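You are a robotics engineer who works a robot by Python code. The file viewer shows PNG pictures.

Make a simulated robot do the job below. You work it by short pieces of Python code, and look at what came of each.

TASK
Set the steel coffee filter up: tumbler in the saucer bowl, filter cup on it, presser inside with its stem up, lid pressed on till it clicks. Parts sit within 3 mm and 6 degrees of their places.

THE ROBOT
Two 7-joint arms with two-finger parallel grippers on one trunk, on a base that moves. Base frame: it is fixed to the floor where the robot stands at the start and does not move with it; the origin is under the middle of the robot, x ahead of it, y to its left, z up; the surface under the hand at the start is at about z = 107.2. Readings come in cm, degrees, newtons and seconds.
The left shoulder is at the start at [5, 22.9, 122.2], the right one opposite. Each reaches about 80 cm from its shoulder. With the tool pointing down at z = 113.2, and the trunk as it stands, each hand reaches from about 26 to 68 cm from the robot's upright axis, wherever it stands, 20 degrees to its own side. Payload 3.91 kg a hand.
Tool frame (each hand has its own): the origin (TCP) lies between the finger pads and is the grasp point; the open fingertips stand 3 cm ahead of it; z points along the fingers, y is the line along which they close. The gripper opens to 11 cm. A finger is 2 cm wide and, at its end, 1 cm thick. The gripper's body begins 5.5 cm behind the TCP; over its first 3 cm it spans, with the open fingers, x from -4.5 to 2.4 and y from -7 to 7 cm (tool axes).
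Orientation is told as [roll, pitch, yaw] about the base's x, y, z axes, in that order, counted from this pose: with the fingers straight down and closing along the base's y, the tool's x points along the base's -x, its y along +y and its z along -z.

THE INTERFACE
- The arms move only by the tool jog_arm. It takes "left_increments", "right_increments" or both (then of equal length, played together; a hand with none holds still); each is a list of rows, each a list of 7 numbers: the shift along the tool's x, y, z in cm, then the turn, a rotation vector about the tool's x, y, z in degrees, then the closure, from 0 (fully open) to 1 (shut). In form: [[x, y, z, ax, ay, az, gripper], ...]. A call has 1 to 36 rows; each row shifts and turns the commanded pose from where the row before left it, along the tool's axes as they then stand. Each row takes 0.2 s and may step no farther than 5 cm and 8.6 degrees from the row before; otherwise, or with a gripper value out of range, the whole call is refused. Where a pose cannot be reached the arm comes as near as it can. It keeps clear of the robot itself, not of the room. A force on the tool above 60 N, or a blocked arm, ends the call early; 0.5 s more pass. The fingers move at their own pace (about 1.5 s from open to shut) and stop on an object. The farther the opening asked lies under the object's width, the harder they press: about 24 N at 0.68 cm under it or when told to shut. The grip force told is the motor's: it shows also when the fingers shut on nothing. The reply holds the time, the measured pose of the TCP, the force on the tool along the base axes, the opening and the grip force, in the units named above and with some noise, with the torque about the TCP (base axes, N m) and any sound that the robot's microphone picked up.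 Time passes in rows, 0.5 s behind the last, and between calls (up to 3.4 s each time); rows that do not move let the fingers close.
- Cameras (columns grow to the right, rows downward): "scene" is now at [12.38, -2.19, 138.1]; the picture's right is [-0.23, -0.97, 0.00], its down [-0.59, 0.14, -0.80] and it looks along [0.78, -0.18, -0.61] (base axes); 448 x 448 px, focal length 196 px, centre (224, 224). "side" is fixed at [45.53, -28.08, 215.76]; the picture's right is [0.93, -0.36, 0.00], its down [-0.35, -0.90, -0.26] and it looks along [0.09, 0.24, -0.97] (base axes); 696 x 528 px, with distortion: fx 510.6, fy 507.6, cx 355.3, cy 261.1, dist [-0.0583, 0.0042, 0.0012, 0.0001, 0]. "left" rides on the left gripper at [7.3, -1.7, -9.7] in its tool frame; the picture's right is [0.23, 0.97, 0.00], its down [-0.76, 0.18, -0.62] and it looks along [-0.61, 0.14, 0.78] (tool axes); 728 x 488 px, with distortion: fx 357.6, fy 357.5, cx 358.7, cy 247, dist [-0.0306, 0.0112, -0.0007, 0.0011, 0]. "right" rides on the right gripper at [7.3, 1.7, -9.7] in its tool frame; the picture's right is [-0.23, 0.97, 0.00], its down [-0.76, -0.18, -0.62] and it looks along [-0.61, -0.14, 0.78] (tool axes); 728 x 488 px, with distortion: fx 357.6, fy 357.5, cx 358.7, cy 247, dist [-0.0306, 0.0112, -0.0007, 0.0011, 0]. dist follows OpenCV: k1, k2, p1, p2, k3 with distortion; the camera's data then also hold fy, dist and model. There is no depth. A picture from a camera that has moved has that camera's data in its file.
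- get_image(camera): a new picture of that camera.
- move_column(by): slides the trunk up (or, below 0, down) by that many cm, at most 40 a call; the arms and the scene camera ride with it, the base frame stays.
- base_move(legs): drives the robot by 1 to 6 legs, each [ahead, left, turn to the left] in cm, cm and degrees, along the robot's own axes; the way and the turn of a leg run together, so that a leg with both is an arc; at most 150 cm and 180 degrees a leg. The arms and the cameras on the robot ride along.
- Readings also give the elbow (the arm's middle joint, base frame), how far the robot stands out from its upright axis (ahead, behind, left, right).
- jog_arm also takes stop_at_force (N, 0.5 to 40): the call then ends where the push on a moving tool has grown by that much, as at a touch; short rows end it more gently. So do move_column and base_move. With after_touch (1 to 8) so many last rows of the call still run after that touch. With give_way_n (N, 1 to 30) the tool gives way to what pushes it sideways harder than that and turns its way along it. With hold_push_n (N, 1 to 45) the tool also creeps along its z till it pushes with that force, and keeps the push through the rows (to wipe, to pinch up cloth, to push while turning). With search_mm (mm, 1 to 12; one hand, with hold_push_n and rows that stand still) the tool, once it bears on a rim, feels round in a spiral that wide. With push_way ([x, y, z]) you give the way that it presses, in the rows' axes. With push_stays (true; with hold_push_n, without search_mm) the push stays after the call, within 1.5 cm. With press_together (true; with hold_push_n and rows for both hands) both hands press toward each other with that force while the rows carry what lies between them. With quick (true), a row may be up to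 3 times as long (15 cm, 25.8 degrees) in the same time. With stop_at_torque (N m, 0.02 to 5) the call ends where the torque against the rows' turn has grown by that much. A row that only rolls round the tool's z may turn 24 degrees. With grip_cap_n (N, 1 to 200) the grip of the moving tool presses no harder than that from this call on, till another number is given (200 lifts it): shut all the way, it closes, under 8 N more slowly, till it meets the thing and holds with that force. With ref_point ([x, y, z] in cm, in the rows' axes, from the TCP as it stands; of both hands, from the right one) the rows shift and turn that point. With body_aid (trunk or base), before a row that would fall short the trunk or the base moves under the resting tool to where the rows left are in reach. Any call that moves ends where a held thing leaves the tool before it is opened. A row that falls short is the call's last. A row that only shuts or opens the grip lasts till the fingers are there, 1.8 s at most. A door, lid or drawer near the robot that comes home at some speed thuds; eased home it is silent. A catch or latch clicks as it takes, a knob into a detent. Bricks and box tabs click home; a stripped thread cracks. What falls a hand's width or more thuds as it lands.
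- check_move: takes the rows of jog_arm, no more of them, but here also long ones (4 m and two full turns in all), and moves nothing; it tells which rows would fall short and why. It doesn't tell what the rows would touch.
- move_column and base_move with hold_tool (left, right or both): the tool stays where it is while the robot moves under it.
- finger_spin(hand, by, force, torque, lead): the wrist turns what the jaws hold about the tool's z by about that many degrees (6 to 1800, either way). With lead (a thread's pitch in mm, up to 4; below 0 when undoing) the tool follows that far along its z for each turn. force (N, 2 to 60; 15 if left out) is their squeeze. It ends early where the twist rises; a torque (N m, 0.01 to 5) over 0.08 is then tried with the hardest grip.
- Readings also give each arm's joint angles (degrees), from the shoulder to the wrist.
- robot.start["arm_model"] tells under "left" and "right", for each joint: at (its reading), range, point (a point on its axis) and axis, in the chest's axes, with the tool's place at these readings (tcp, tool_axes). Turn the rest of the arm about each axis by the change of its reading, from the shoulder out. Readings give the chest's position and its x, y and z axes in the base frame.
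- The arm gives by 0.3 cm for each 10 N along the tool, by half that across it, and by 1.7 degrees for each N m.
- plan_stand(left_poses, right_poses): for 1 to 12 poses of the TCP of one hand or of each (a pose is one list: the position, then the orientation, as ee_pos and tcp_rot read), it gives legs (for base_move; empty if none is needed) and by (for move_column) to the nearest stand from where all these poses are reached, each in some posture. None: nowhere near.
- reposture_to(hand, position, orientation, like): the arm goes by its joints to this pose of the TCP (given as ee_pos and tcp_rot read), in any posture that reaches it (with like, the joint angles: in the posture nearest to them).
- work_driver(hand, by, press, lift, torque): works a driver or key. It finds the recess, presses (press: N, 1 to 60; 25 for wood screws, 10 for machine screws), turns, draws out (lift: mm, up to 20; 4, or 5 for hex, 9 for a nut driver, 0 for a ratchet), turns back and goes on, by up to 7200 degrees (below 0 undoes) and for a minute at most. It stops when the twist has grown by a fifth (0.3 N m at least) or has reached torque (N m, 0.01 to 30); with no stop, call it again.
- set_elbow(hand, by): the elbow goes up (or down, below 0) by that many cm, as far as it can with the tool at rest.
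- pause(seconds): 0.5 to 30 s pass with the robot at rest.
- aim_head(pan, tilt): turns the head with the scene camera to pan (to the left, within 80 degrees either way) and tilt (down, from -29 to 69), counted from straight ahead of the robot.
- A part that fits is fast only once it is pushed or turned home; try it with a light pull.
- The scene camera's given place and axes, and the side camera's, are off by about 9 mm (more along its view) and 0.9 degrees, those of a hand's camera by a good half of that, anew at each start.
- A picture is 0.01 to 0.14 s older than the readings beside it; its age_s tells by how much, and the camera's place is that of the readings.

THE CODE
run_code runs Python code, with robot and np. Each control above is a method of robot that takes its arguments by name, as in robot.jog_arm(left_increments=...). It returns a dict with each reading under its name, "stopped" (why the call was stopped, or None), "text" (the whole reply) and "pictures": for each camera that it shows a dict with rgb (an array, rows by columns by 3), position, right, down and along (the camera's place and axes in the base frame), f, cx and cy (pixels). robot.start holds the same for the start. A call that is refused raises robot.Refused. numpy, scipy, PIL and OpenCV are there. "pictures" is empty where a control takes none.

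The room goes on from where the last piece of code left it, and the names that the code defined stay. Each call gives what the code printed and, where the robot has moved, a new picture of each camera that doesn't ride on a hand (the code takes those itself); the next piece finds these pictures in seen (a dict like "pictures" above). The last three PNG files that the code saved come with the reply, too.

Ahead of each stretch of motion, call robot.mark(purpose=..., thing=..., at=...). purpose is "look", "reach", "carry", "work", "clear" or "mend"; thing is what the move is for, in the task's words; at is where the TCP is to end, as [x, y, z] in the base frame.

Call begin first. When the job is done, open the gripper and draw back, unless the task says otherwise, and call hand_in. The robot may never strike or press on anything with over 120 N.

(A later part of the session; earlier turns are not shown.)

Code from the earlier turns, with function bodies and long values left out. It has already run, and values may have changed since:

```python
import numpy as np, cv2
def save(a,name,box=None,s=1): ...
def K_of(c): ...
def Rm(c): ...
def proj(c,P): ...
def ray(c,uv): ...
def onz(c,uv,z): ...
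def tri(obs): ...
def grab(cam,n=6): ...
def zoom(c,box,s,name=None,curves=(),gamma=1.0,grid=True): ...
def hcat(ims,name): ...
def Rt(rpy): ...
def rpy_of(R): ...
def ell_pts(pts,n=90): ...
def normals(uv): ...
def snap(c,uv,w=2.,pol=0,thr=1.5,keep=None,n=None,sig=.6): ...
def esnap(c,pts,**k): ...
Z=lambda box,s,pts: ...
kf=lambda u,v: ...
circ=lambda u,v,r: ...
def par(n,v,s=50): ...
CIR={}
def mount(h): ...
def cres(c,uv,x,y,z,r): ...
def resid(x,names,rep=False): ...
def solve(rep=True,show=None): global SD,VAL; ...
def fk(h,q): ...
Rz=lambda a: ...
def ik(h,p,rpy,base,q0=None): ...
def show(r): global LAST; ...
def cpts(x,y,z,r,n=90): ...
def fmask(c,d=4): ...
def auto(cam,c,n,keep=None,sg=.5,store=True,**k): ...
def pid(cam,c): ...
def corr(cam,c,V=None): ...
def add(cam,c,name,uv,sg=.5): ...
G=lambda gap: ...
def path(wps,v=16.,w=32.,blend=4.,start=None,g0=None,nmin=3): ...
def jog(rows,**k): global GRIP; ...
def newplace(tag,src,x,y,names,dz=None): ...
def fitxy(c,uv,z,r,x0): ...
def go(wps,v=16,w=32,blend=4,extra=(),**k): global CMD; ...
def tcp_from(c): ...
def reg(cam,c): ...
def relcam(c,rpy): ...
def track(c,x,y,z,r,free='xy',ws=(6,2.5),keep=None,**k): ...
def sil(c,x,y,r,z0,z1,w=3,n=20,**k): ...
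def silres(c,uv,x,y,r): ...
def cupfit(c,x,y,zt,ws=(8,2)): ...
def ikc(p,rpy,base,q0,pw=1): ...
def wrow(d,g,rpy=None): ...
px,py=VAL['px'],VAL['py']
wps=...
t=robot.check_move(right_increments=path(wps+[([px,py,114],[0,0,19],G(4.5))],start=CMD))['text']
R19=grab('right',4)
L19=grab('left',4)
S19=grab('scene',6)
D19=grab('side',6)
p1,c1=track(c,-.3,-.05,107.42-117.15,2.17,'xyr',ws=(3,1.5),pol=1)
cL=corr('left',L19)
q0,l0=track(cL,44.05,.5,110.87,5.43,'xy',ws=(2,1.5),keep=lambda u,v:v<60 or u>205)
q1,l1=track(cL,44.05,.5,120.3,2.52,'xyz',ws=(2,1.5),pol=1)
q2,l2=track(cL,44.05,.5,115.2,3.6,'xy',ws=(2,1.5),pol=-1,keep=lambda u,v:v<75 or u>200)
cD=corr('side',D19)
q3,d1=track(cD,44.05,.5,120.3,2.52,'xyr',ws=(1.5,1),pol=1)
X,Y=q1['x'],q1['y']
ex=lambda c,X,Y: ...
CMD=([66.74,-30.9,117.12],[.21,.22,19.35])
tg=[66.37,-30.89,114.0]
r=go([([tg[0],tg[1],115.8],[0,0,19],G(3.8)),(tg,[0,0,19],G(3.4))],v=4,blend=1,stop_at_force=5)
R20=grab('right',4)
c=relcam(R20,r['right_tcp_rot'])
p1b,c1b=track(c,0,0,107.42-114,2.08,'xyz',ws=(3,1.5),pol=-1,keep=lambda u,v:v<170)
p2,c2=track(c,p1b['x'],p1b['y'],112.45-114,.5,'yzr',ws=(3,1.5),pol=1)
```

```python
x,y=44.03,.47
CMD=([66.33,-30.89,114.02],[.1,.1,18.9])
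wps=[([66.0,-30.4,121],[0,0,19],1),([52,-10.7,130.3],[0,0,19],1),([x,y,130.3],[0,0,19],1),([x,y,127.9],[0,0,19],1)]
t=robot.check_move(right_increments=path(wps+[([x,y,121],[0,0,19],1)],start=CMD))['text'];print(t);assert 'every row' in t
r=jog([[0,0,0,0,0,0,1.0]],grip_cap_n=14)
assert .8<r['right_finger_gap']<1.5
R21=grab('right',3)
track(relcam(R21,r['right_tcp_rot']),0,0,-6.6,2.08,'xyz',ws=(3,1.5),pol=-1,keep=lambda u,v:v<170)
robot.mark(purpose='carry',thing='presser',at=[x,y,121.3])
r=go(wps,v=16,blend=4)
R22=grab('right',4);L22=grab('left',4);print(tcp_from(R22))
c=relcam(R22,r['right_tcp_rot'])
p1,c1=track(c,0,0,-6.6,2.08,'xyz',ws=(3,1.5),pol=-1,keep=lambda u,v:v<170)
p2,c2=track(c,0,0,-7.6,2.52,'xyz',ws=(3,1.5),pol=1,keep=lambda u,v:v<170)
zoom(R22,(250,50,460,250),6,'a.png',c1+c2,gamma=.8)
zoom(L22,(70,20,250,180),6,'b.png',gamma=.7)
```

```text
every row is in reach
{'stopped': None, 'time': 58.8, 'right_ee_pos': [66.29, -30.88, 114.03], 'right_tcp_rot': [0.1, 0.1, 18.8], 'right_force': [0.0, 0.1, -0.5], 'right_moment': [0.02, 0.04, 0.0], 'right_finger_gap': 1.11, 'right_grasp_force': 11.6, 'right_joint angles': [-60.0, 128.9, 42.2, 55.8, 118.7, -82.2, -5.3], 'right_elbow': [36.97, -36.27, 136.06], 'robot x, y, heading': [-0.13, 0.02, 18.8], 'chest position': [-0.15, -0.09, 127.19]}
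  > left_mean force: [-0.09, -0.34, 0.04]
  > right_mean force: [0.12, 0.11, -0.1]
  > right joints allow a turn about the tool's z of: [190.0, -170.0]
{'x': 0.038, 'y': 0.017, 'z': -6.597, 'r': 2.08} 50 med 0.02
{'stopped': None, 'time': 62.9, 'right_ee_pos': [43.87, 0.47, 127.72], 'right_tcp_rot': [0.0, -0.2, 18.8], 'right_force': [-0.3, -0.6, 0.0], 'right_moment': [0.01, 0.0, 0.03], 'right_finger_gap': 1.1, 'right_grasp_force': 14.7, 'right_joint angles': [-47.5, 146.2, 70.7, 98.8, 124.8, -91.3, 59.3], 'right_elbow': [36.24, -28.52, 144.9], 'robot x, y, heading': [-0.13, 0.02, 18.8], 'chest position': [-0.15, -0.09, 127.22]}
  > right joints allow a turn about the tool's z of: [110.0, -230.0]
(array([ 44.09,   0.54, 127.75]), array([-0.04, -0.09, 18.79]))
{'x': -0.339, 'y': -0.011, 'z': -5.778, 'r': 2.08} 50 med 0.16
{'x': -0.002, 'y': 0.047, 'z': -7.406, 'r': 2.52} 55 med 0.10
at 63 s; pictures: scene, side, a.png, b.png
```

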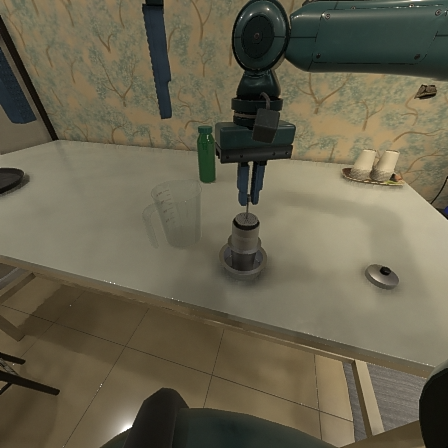

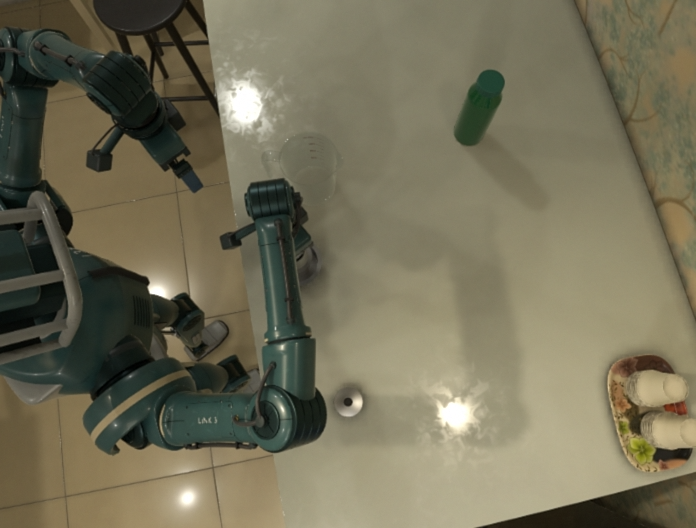

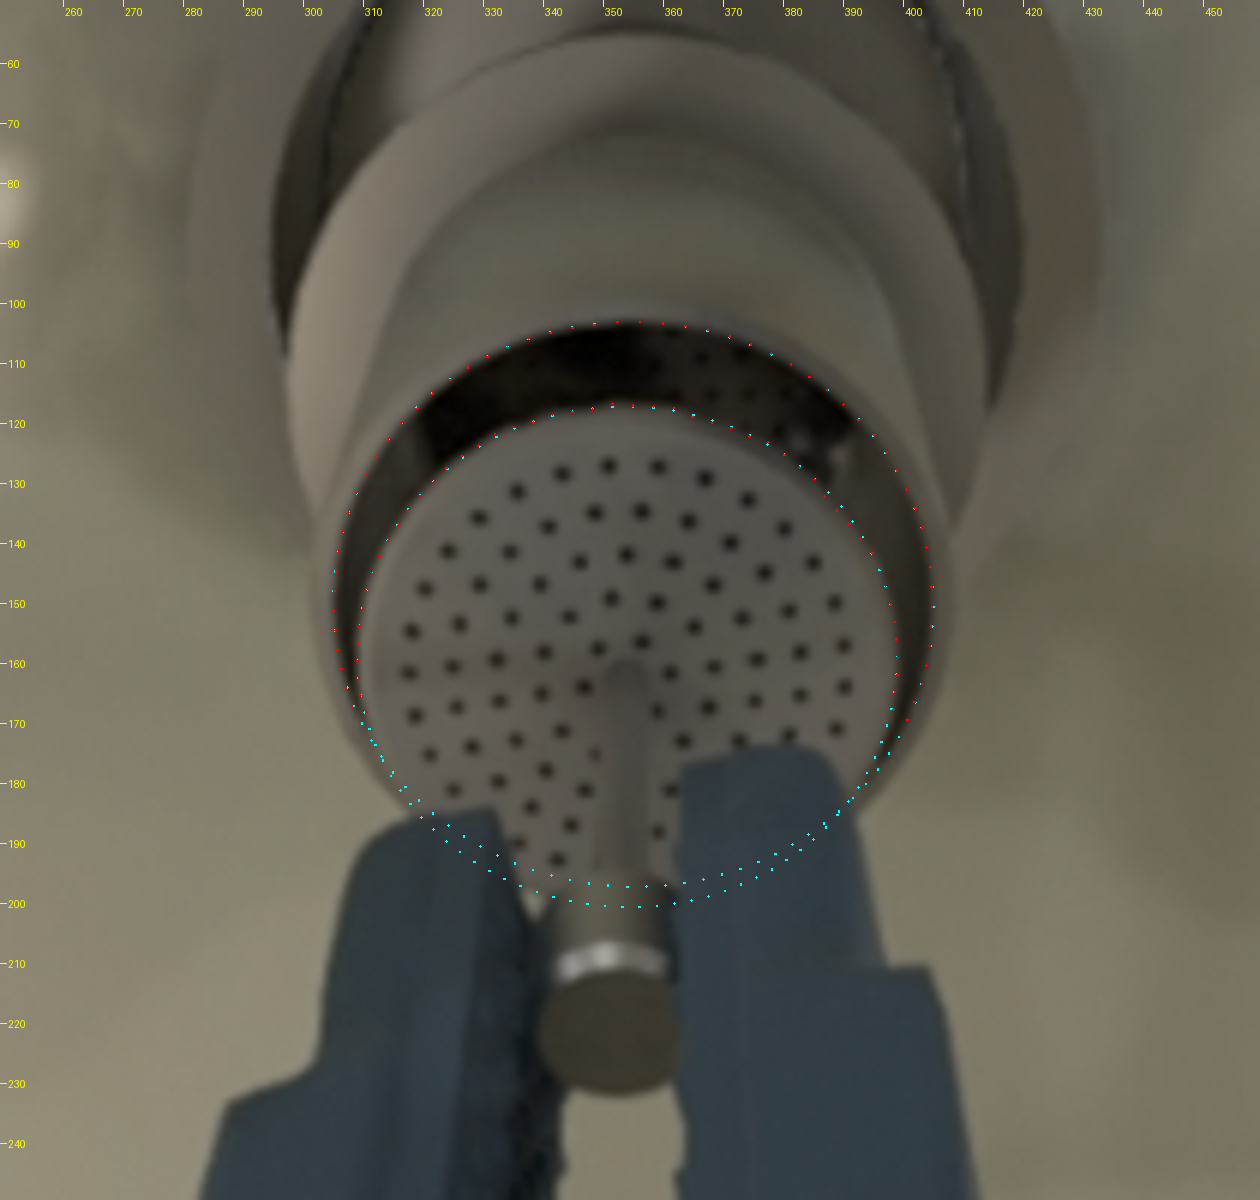

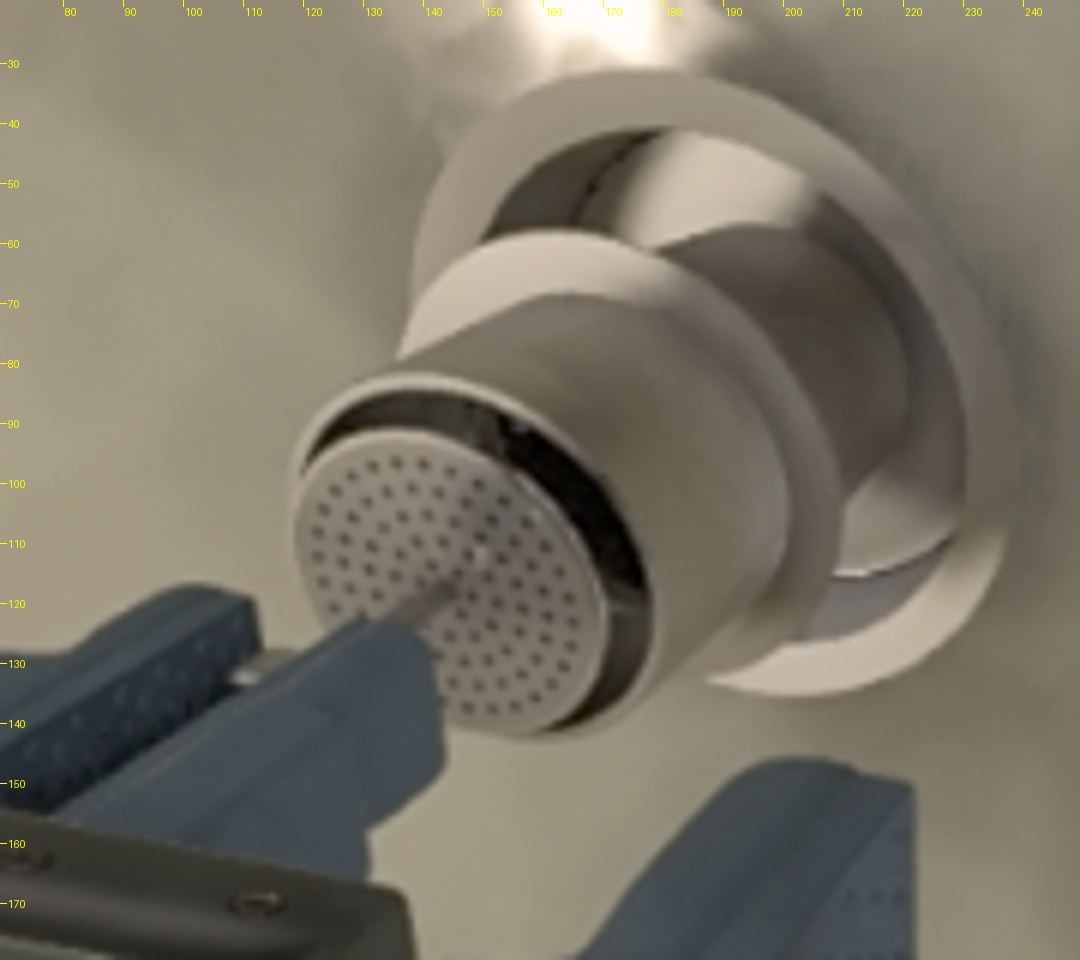

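```python
p1,c1=track(c,0.05,0,-6.66,2.19,'xyr',ws=(2,1.5),pol=-1,keep=lambda u,v:v<170)
d=np.array([p2['x']-p1['x'],p2['y']-p1['y']]);print(d);assert np.linalg.norm(d)<.2
CMD=([43.98,.5,127.74],[0,-.15,18.8])
x,y=CMD[0][0]+d[0],CMD[0][1]+d[1]
robot.mark(purpose='carry',thing='presser',at=[x,y,121.3])
r=go([([x,y,127.1],[0,0,19],1),([x,y,122.4],[0,0,19],1)],v=4,extra=[[0,0,.14,0,0,0,1]]*13,stop_at_force=4)
R23=grab('right',4);L23=grab('left',4);print(tcp_from(R23))
c=relcam(R23,r['right_tcp_rot'])
p2,c2=track(c,0.05,0,120.32-r['right_ee_pos'][2],2.52,'xyz',ws=(4,1.5),pol=1,keep=lambda u,v:v<225)
zoom(R23,(240,70,470,290),5.5,'a.png',c2,gamma=.55)
zoom(L23,(70,20,250,180),6,'b.png',gamma=.6)
```

```text
{'x': 0.082, 'y': 0.015, 'z': -6.66, 'r': 2.2} 50 med 0.20
[-0.08429211  0.032341  ]
{'stopped': "stopped in row 20 (right hand): the force on the tool changed by as much as was asked; the commanded pose now lies on the row's line, as far along as the tool got", 'time': 67.9, 'right_ee_pos': [43.82, 0.33, 121.25], 'right_tcp_rot': [0.0, 0.0, 19.2], 'right_force': [0.5, -0.2, -0.2], 'right_moment': [0.02, 0.02, 0.02], 'right_finger_gap': 1.1, 'right_grasp_force': 13.9, 'right_joint angles': [-52.1, 144.8, 67.3, 105.4, 119.4, -83.5, 61.6], 'right_elbow': [37.2, -29.13, 142.66], 'robot x, y, heading': [-0.13, 0.02, 18.8], 'chest position': [-0.16, -0.09, 127.13]}
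  > right joints allow a turn about the tool's z of: [110.0, -230.0]
  > stopped in row 20 (right hand): the force on the tool changed by as much as was asked; the commanded pose now lies on the row's line, as far along as the tool got
(array([ 43.9 ,   0.37, 121.45]), array([-0.05, -0.25, 19.36]))
{'x': 0.083, 'y': 0.043, 'z': -1.092, 'r': 2.52} 31 med 0.07
at 68 s; pictures: scene, side, a.png, b.png
```

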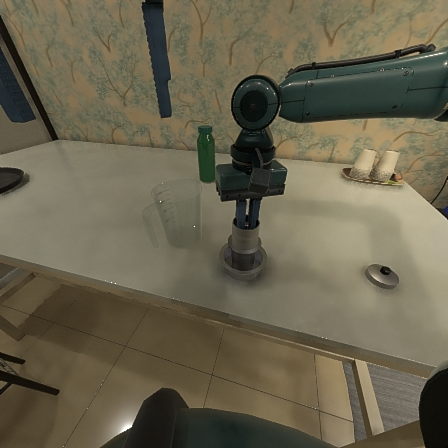

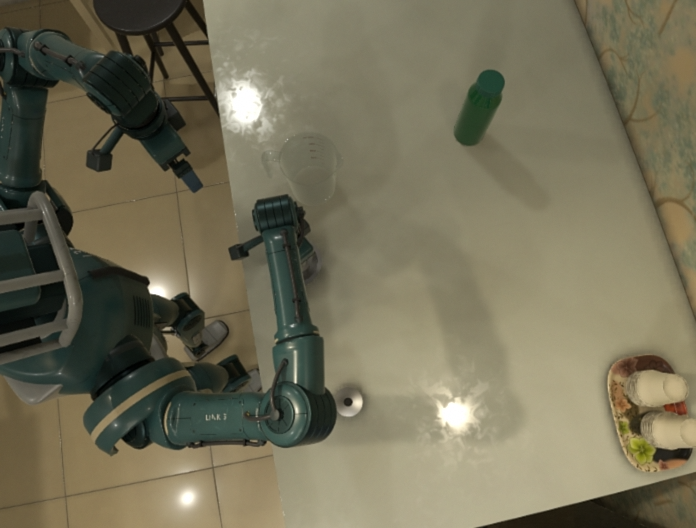

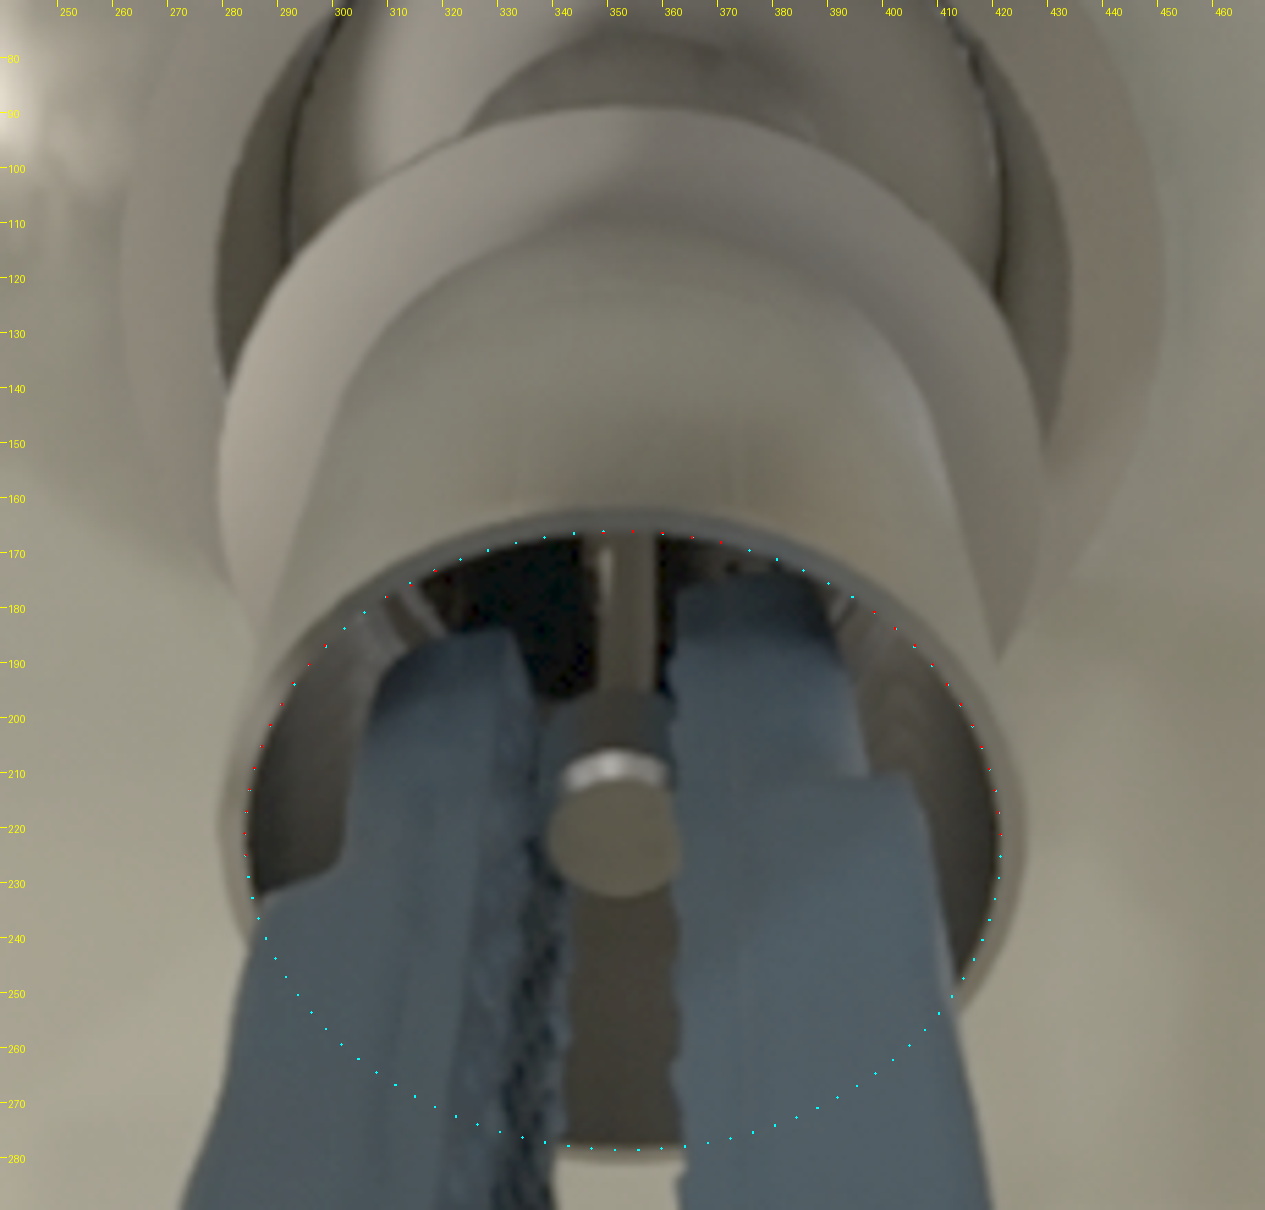

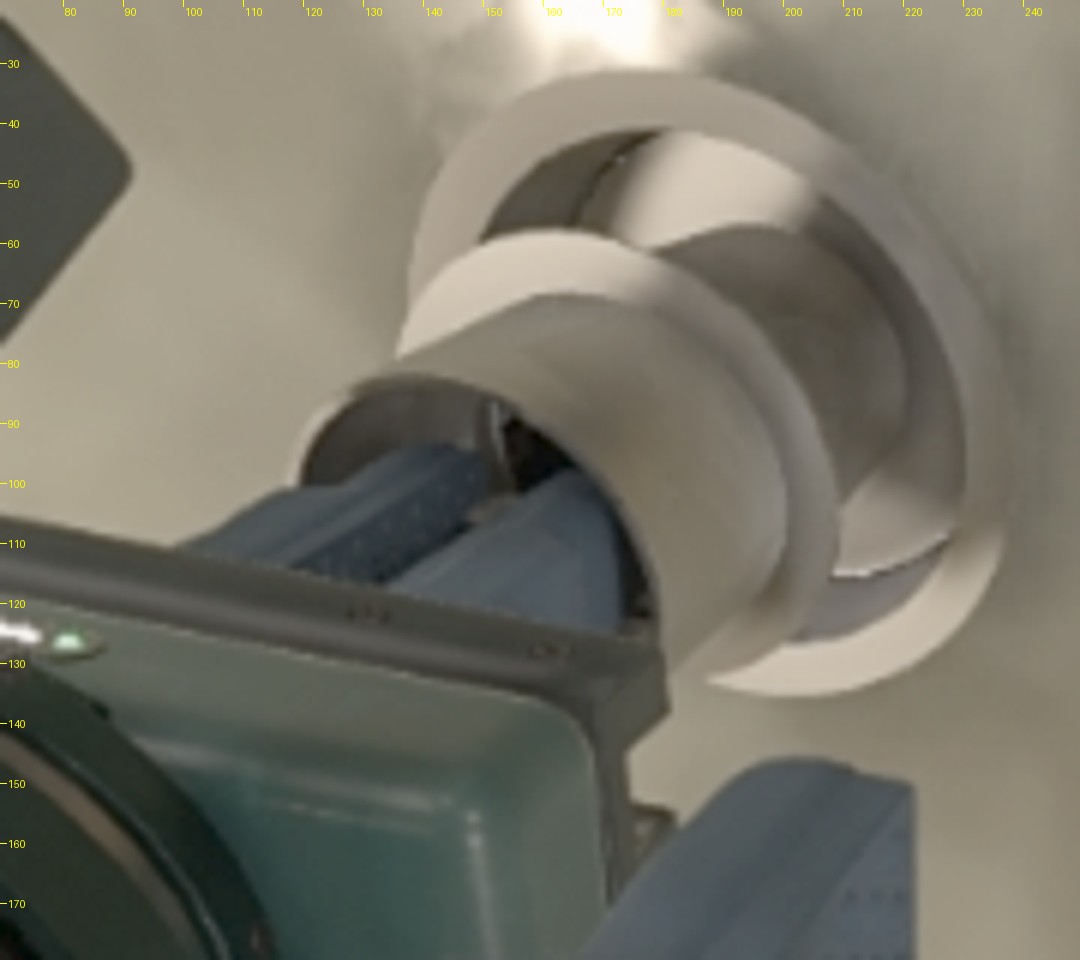

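```python
robot.mark(purpose='clear',thing='presser',at=[43.9,.4,127])
r=jog([[0,0,0,0,0,0,G(1.85)]])
assert 1.5<r['right_finger_gap']<2.2
CMD=([43.87,.38,121.35],[0,-.1,19.25])
lx,ly=VAL['lx'],VAL['ly']
wps=[([43.87,.38,124.2],[0,0,19],G(1.85)),([43.87,.38,127.5],[0,0,19],G(1.85)),([44,-13,126],[0,0,19],G(3.2)),([lx,ly,119],[0,0,19],G(4.6)),([lx,ly,114.8],[0,0,19],G(4.6))]
t=robot.check_move(right_increments=path(wps+[([lx,ly,111.8],[0,0,19],G(4.5))],start=CMD))['text'];print(t);assert 'every row' in t
print(ikc([lx,ly,111.8],[0,0,19],(0,0,19,127.2),r['right_joint angles'],2))
robot.mark(purpose='reach',thing='lid',at=[lx,ly,111.9])
r=go(wps,v=14,blend=3)
R24=grab('right',4);L24=grab('left',4);S24=grab('scene',6);D24=grab('side',6);print(tcp_from(R24))
c=corr('right',R24)
zoom(R24,(260,60,460,260),6,'a.png',[(proj(c,cpts(*CIR[n](VAL,R24))),'red') for n in('l_top','l_knob')],gamma=.8)
hcat([zoom(L24,(100,50,220,160),7,None,gamma=.6),zoom(D24,(265,228,325,290),12,None,gamma=.6)],'b.png')
```

```text
{'stopped': None, 'time': 68.8, 'right_ee_pos': [43.82, 0.33, 121.25], 'right_tcp_rot': [0.0, 0.0, 19.2], 'right_force': [-0.6, -0.3, -0.7], 'right_moment': [0.01, 0.03, 0.01], 'right_finger_gap': 1.89, 'right_grasp_force': 0.1, 'right_joint angles': [-52.1, 144.8, 67.3, 105.4, 119.4, -83.5, 61.7], 'right_elbow': [37.2, -29.13, 142.66], 'robot x, y, heading': [-0.13, 0.02, 18.8], 'chest position': [-0.15, -0.09, 127.13]}
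  > left_mean force: [0.07, -0.05, -0.11]
  > right_mean force: [0.05, 0.02, -0.11]
  > right joints allow a turn about the tool's z of: [110.0, -230.0]
every row is in reach
(array([ -22.,   79.,   35.,  121.,   88., -107.,   25.]), array([ 22. , -49.1, 122.2]))
{'stopped': None, 'time': 72.9, 'right_ee_pos': [43.92, -30.5, 114.76], 'right_tcp_rot': [-0.3, -0.2, 18.9], 'right_force': [-0.6, 0.7, 0.2], 'right_moment': [0.01, 0.0, 0.01], 'right_finger_gap': 4.64, 'right_grasp_force': 0.0, 'right_joint angles': [-40.2, 85.1, 55.7, 119.3, 94.1, -105.2, 25.9], 'right_elbow': [21.91, -49.54, 125.81], 'robot x, y, heading': [-0.13, 0.02, 18.8], 'chest position': [-0.1, -0.07, 127.16]}
  > right joints allow a turn about the tool's z of: [140.0, -190.0]
(array([ 44.11, -30.56, 114.82]), array([-0.12, -0.13, 19.05]))
at 73 s; pictures: scene, side, a.png, b.png
```

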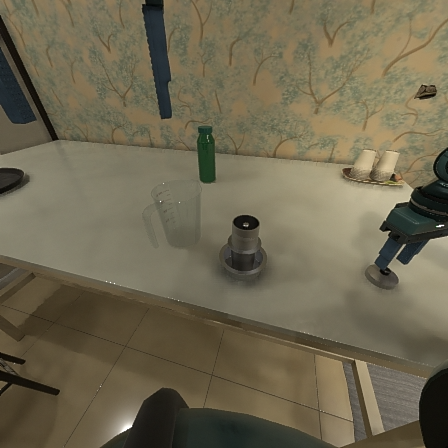

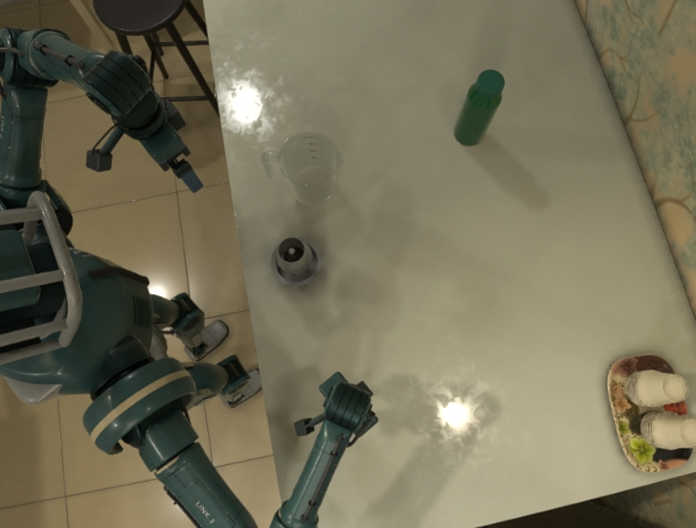

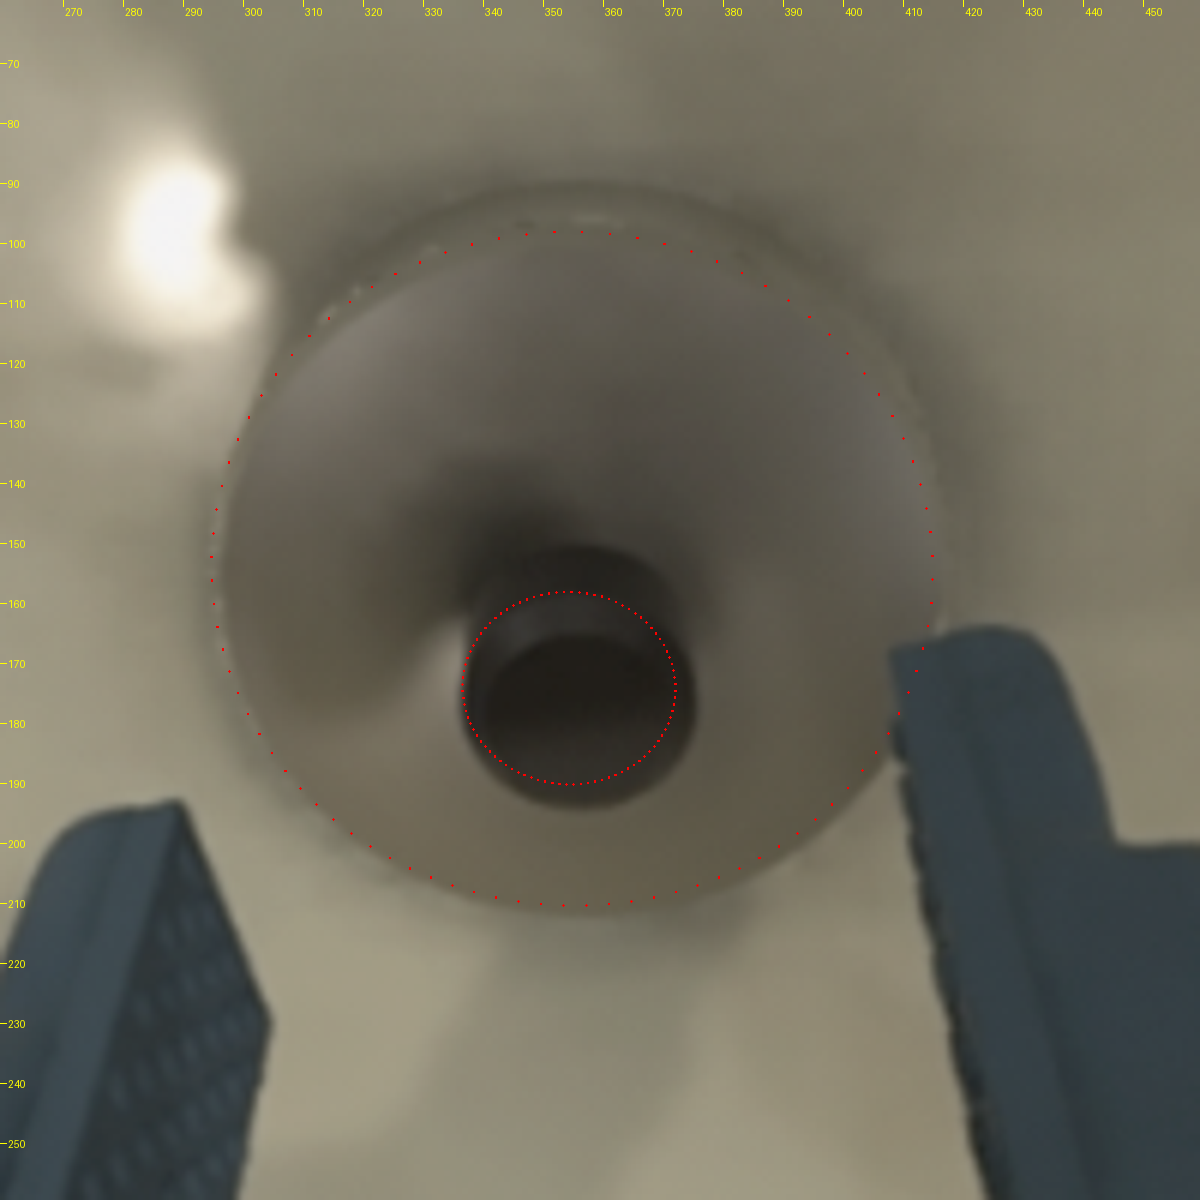

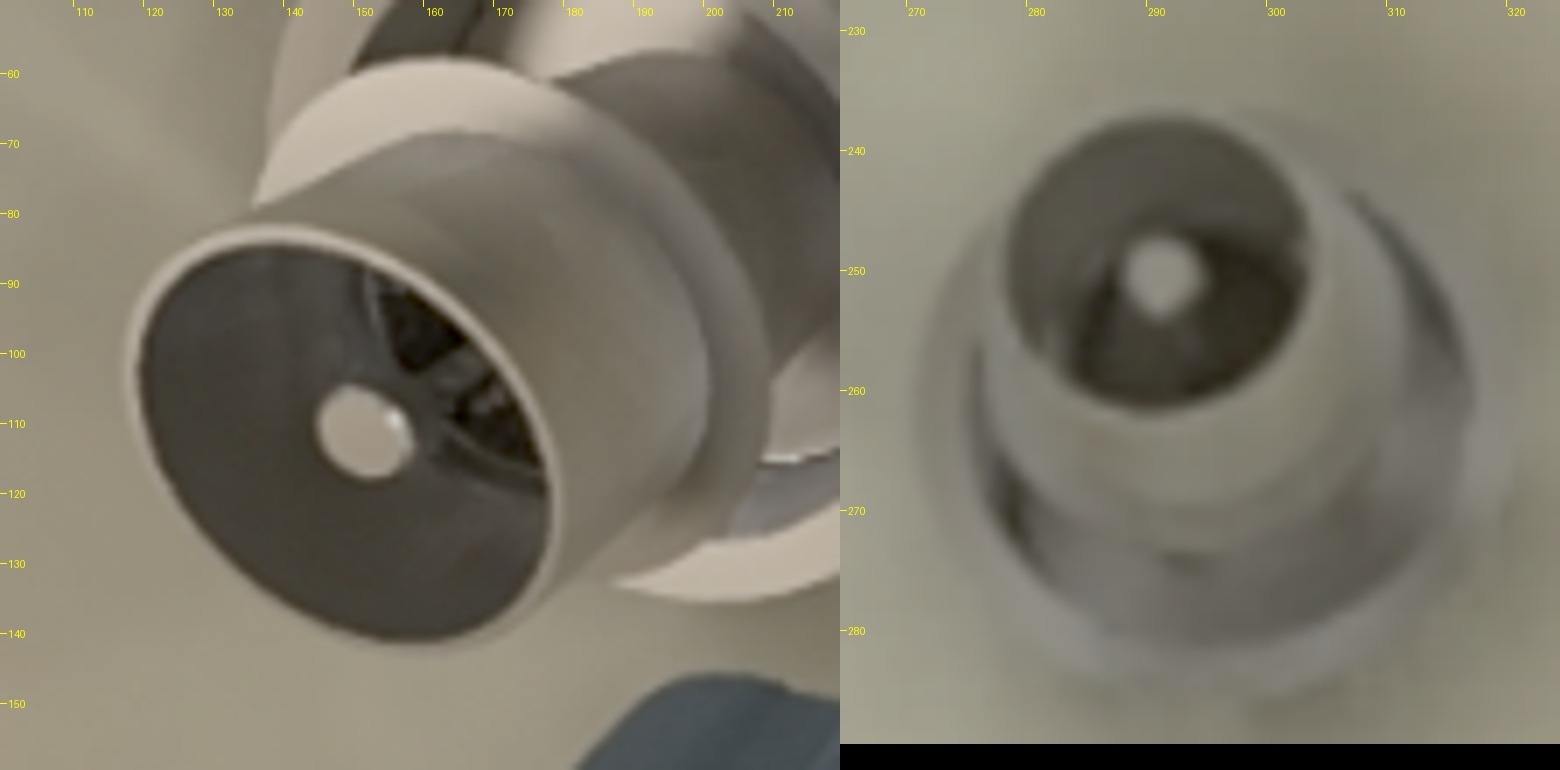

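```python
cL=corr('left',L24);cD=corr('side',D24)
q1,_=track(cL,43.9,.66,120.27,2.52,'xy',ws=(2,1.5),pol=1)
track(cL,q1['x'],q1['y'],119.75,.58,'xyr',ws=(1.5,1),pol=-1)
q3,_=track(cD,44.05,.5,120.3,2.5,'xy',ws=(1.5,1),pol=1)
track(cD,q3['x'],q3['y'],119.78,.62,'xyr',ws=(1,1),pol=-1)
c=relcam(R24,[-.2,-.16,19])
p1,c1=track(c,0,0,108.27-114.8,2.91,'xy',ws=(3,1.5),thr=.8)
X,Y=p1['x'],p1['y']
p2,c2=track(c,X,Y,-4.7,.75,'zr',ws=(3,1.5),thr=.8,pol=1,keep=lambda u,v:v<172 or v>190)
e=np.array([(336.1,177),(375.7,177)]);print('knob r',[ (silres(c,[u],X,Y,0)[0]/c['f']*np.linalg.norm(np.array([X,Y])-c['position'][:2])) for u in e])
p3,c3=track(c,X,Y,-5.7,.9,'z',ws=(3,1.5),thr=.8,pol=1,keep=lambda u,v:v<158 and u>350)
p4,c4=track(c,X,Y,-7.6,3.05,'r',ws=(3,1.5),thr=.8,pol=-1,keep=lambda u,v:v<110)
zoom(R24,(280,70,440,230),7,'a.png',c1+c2+c3+c4,gamma=.7)
```

```text
{'x': 43.878, 'y': 0.647, 'z': 120.27, 'r': 2.52} 90 med 0.09
{'x': 43.81, 'y': 0.638, 'z': 119.75, 'r': 0.573} 82 med 0.21
{'x': 44.072, 'y': 0.453, 'z': 120.3, 'r': 2.5} 90 med 0.10
{'x': 44.05, 'y': 0.375, 'z': 119.78, 'r': 0.578} 90 med 0.08
{'x': 0.006, 'y': 0.1, 'z': -6.53, 'r': 2.91} 72 med 0.15
{'x': 0.006, 'y': 0.1, 'z': -4.677, 'r': 0.735} 52 med 0.19
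knob r [np.float64(0.8898412568491304), np.float64(0.8914531438048426)]
{'x': 0.006, 'y': 0.1, 'z': -5.876, 'r': 0.9} 18 med 0.07
{'x': 0.006, 'y': 0.1, 'z': -7.6, 'r': 2.916} 17 med 0.21
at 73 s; pictures: a.png
```

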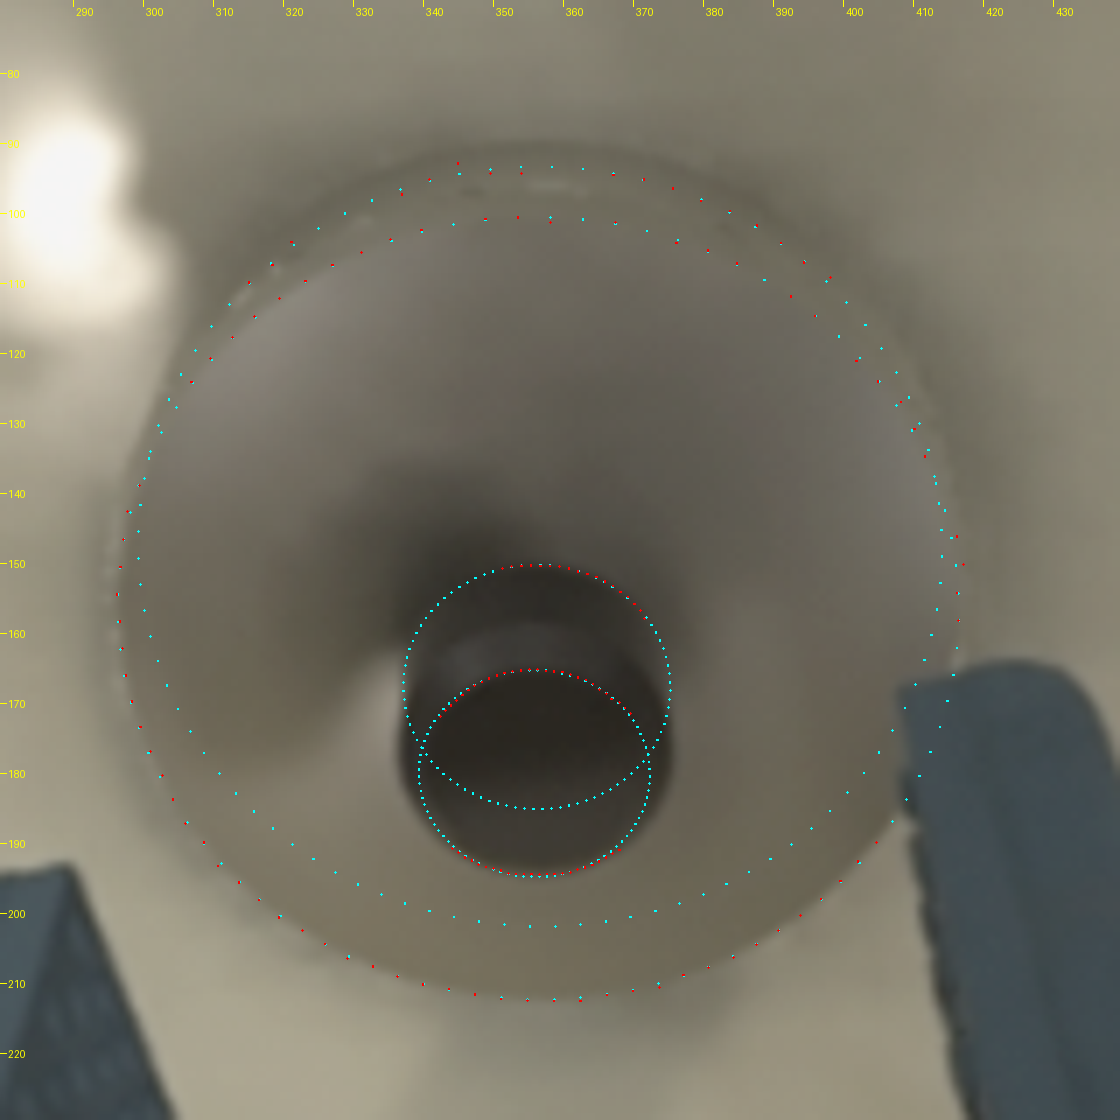

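```python
CMD=([44.02,-30.53,114.79],[-.2,-.16,19.0])
tg=[44.03,-30.43,112.03]
robot.mark(purpose='reach',thing='lid',at=tg)
r=go([(tg,[0,0,19],G(3.8))],v=4,stop_at_force=5)
R25=grab('right',3)
p1,c1=track(relcam(R25,r['right_tcp_rot']),0,0,-3.77,2.91,'xyz',ws=(3,1.5),thr=.8)
if r['stopped'] is None and np.hypot(p1['x'],p1['y'])<.25 and len(c1[1][0])>30:
    r=jog([[0,0,0,0,0,0,1.0]],grip_cap_n=24)
R26=grab('right',4);print(tcp_from(R26));o26=r['right_tcp_rot']
c=relcam(R26,o26)
p1,c1=track(c,0,0,-3.77,2.91,'xyz',ws=(3,1.5),thr=.8)
zoom(R26,(250,80,460,280),5.5,'a.png',c1,gamma=.7)
```

```text
{'stopped': None, 'time': 75.0, 'right_ee_pos': [43.85, -30.52, 111.92], 'right_tcp_rot': [-0.1, 0.2, 19.0], 'right_force': [0.9, 0.4, -0.2], 'right_moment': [0.0, 0.0, -0.04], 'right_finger_gap': 3.72, 'right_grasp_force': 0.1, 'right_joint angles': [-42.0, 83.7, 52.5, 120.4, 91.2, -101.5, 25.6], 'right_elbow': [21.68, -49.54, 125.35], 'robot x, y, heading': [-0.13, 0.02, 18.8], 'chest position': [-0.09, -0.06, 127.15]}
  > right joints allow a turn about the tool's z of: [140.0, -190.0]
{'x': 0.078, 'y': 0.012, 'z': -3.708, 'r': 2.91} 58 med 0.11
{'stopped': None, 'time': 75.8, 'right_ee_pos': [43.85, -30.52, 111.93], 'right_tcp_rot': [-0.1, 0.2, 19.0], 'right_force': [1.0, 0.3, 1.3], 'right_moment': [-0.01, 0.0, 0.03], 'right_finger_gap': 1.63, 'right_grasp_force': 23.9, 'right_joint angles': [-42.0, 83.7, 52.5, 120.3, 91.2, -101.5, 25.6], 'right_elbow': [21.68, -49.54, 125.35], 'robot x, y, heading': [-0.13, 0.02, 18.8], 'chest position': [-0.09, -0.06, 127.15]}
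  > left_mean force: [0.08, 0.11, 0.03]
  > right_mean force: [0.06, 0.05, -0.03]
  > right joints allow a turn about the tool's z of: [140.0, -190.0]
(array([ 43.97, -30.43, 112.1 ]), array([-0.15,  0.17, 19.01]))
{'x': 0.077, 'y': -0.011, 'z': -3.696, 'r': 2.91} 59 med 0.15
at 76 s; pictures: scene, side, a.png
```

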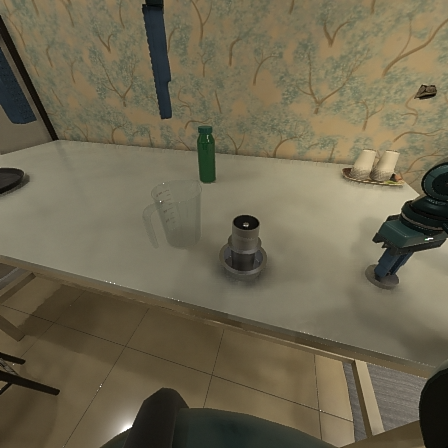

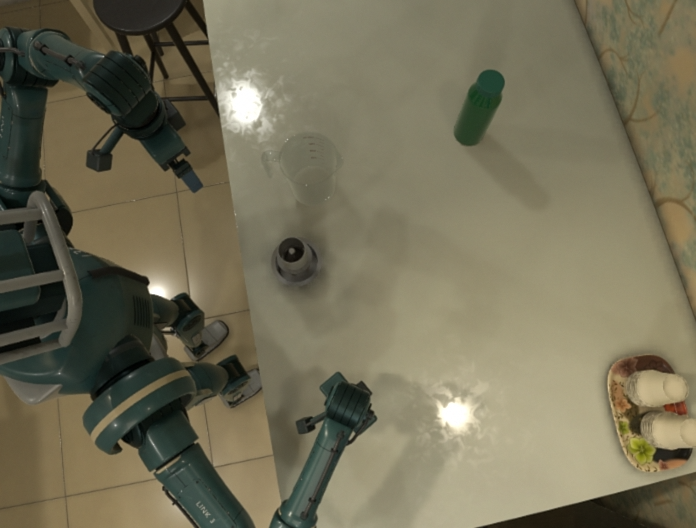

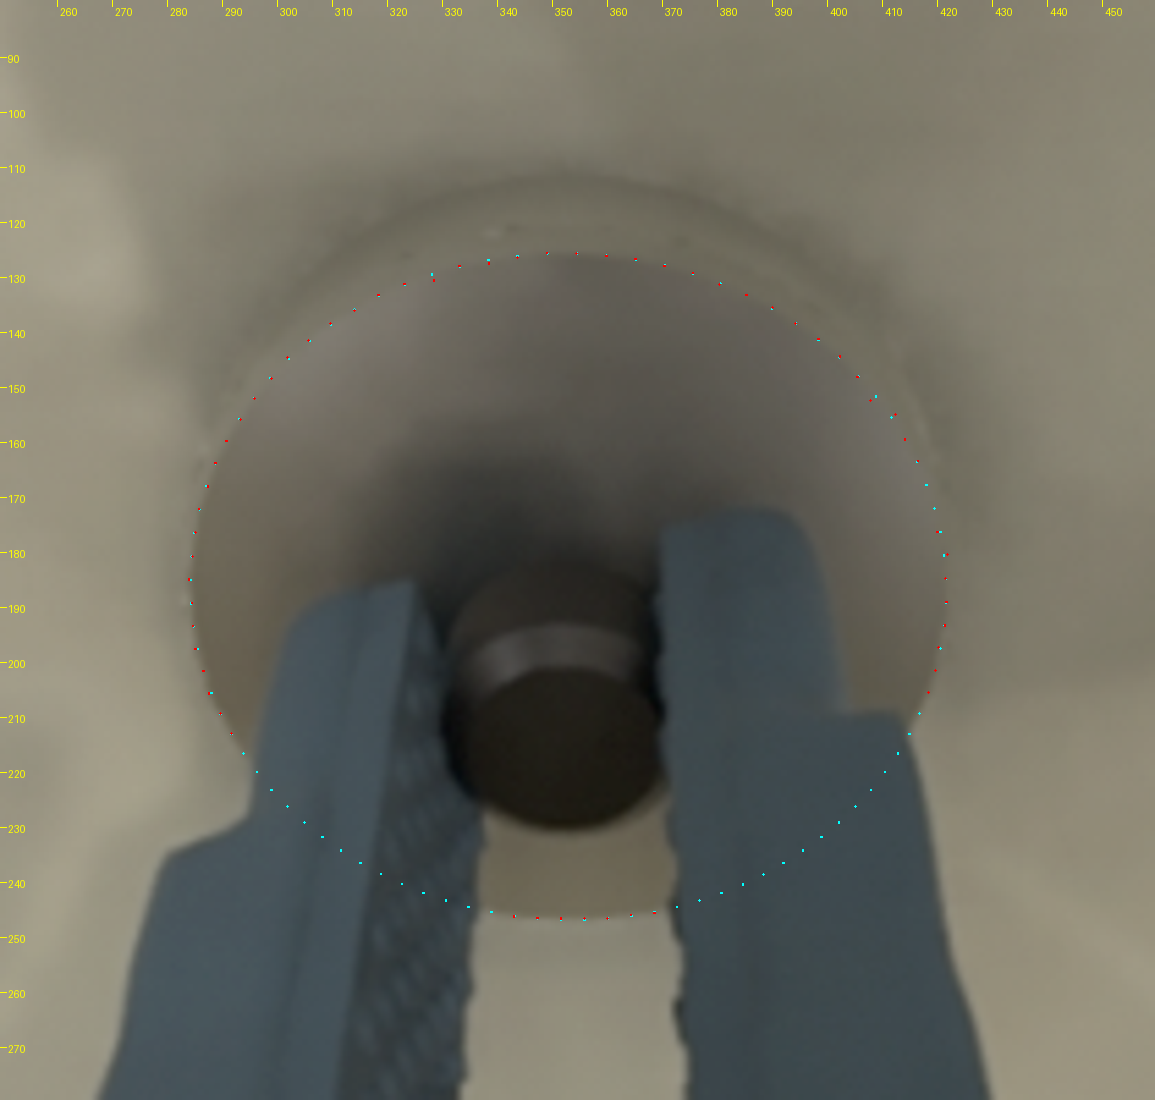

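```python
CMD=([43.93,-30.46,112.0],[-.1,.18,19.0])
x,y=43.98-.08,.47
wps=[([43.93,-29.5,120],[0,0,19],1),([x,-12,128.5],[0,0,19],1),([x,y,128.5],[0,0,19],1),([x,y,126.2],[0,0,19],1)]
t=robot.check_move(right_increments=path(wps+[([x,y,123],[0,0,19],1)],start=CMD))['text'];print(t);assert 'every row' in t
robot.mark(purpose='carry',thing='lid',at=[x,y,124.3])
r=go(wps,v=15,blend=4)
R27=grab('right',6);L27=grab('left',6);print(tcp_from(R27))
o27=(np.array(r['right_tcp_rot'])+tcp_from(R27)[1])/2
c=relcam(R27,o27)
p1,c1=track(c,0.08,0,-3.7,2.91,'xyz',ws=(2,1.5),thr=.8)
zt=120.32-(r['right_ee_pos'][2]+tcp_from(R27)[0][2])/2
zoom(R27,(250,20,460,260),5.5,'a.png',c1+[(proj(c,cpts(p1['x'],p1['y'],zt,rr)),'yellow') for rr in(2.52,2.74)]+[(proj(c,cpts(p1['x'],p1['y'],zt-5.1,3.6)),'yellow')],gamma=.7)
zoom(L27,(70,20,250,180),6,'b.png',gamma=.7)
```

```text
every row is in reach
{'stopped': None, 'time': 79.7, 'right_ee_pos': [43.77, 0.56, 126.41], 'right_tcp_rot': [0.3, 0.1, 18.9], 'right_force': [0.7, -0.2, 0.6], 'right_moment': [0.0, 0.0, 0.02], 'right_finger_gap': 1.63, 'right_grasp_force': 24.2, 'right_joint angles': [-47.2, 146.0, 68.5, 100.6, 125.0, -88.6, 59.2], 'right_elbow': [36.12, -28.7, 144.8], 'robot x, y, heading': [-0.13, 0.02, 18.8], 'chest position': [-0.2, 0.03, 127.11]}
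  > right joints allow a turn about the tool's z of: [110.0, -240.0]
(array([ 43.84,   0.39, 126.32]), array([ 0.36,  0.05, 19.  ]))
{'x': 0.067, 'y': 0.022, 'z': -3.676, 'r': 2.91} 55 med 0.12
at 80 s; pictures: scene, side, a.png, b.png
```

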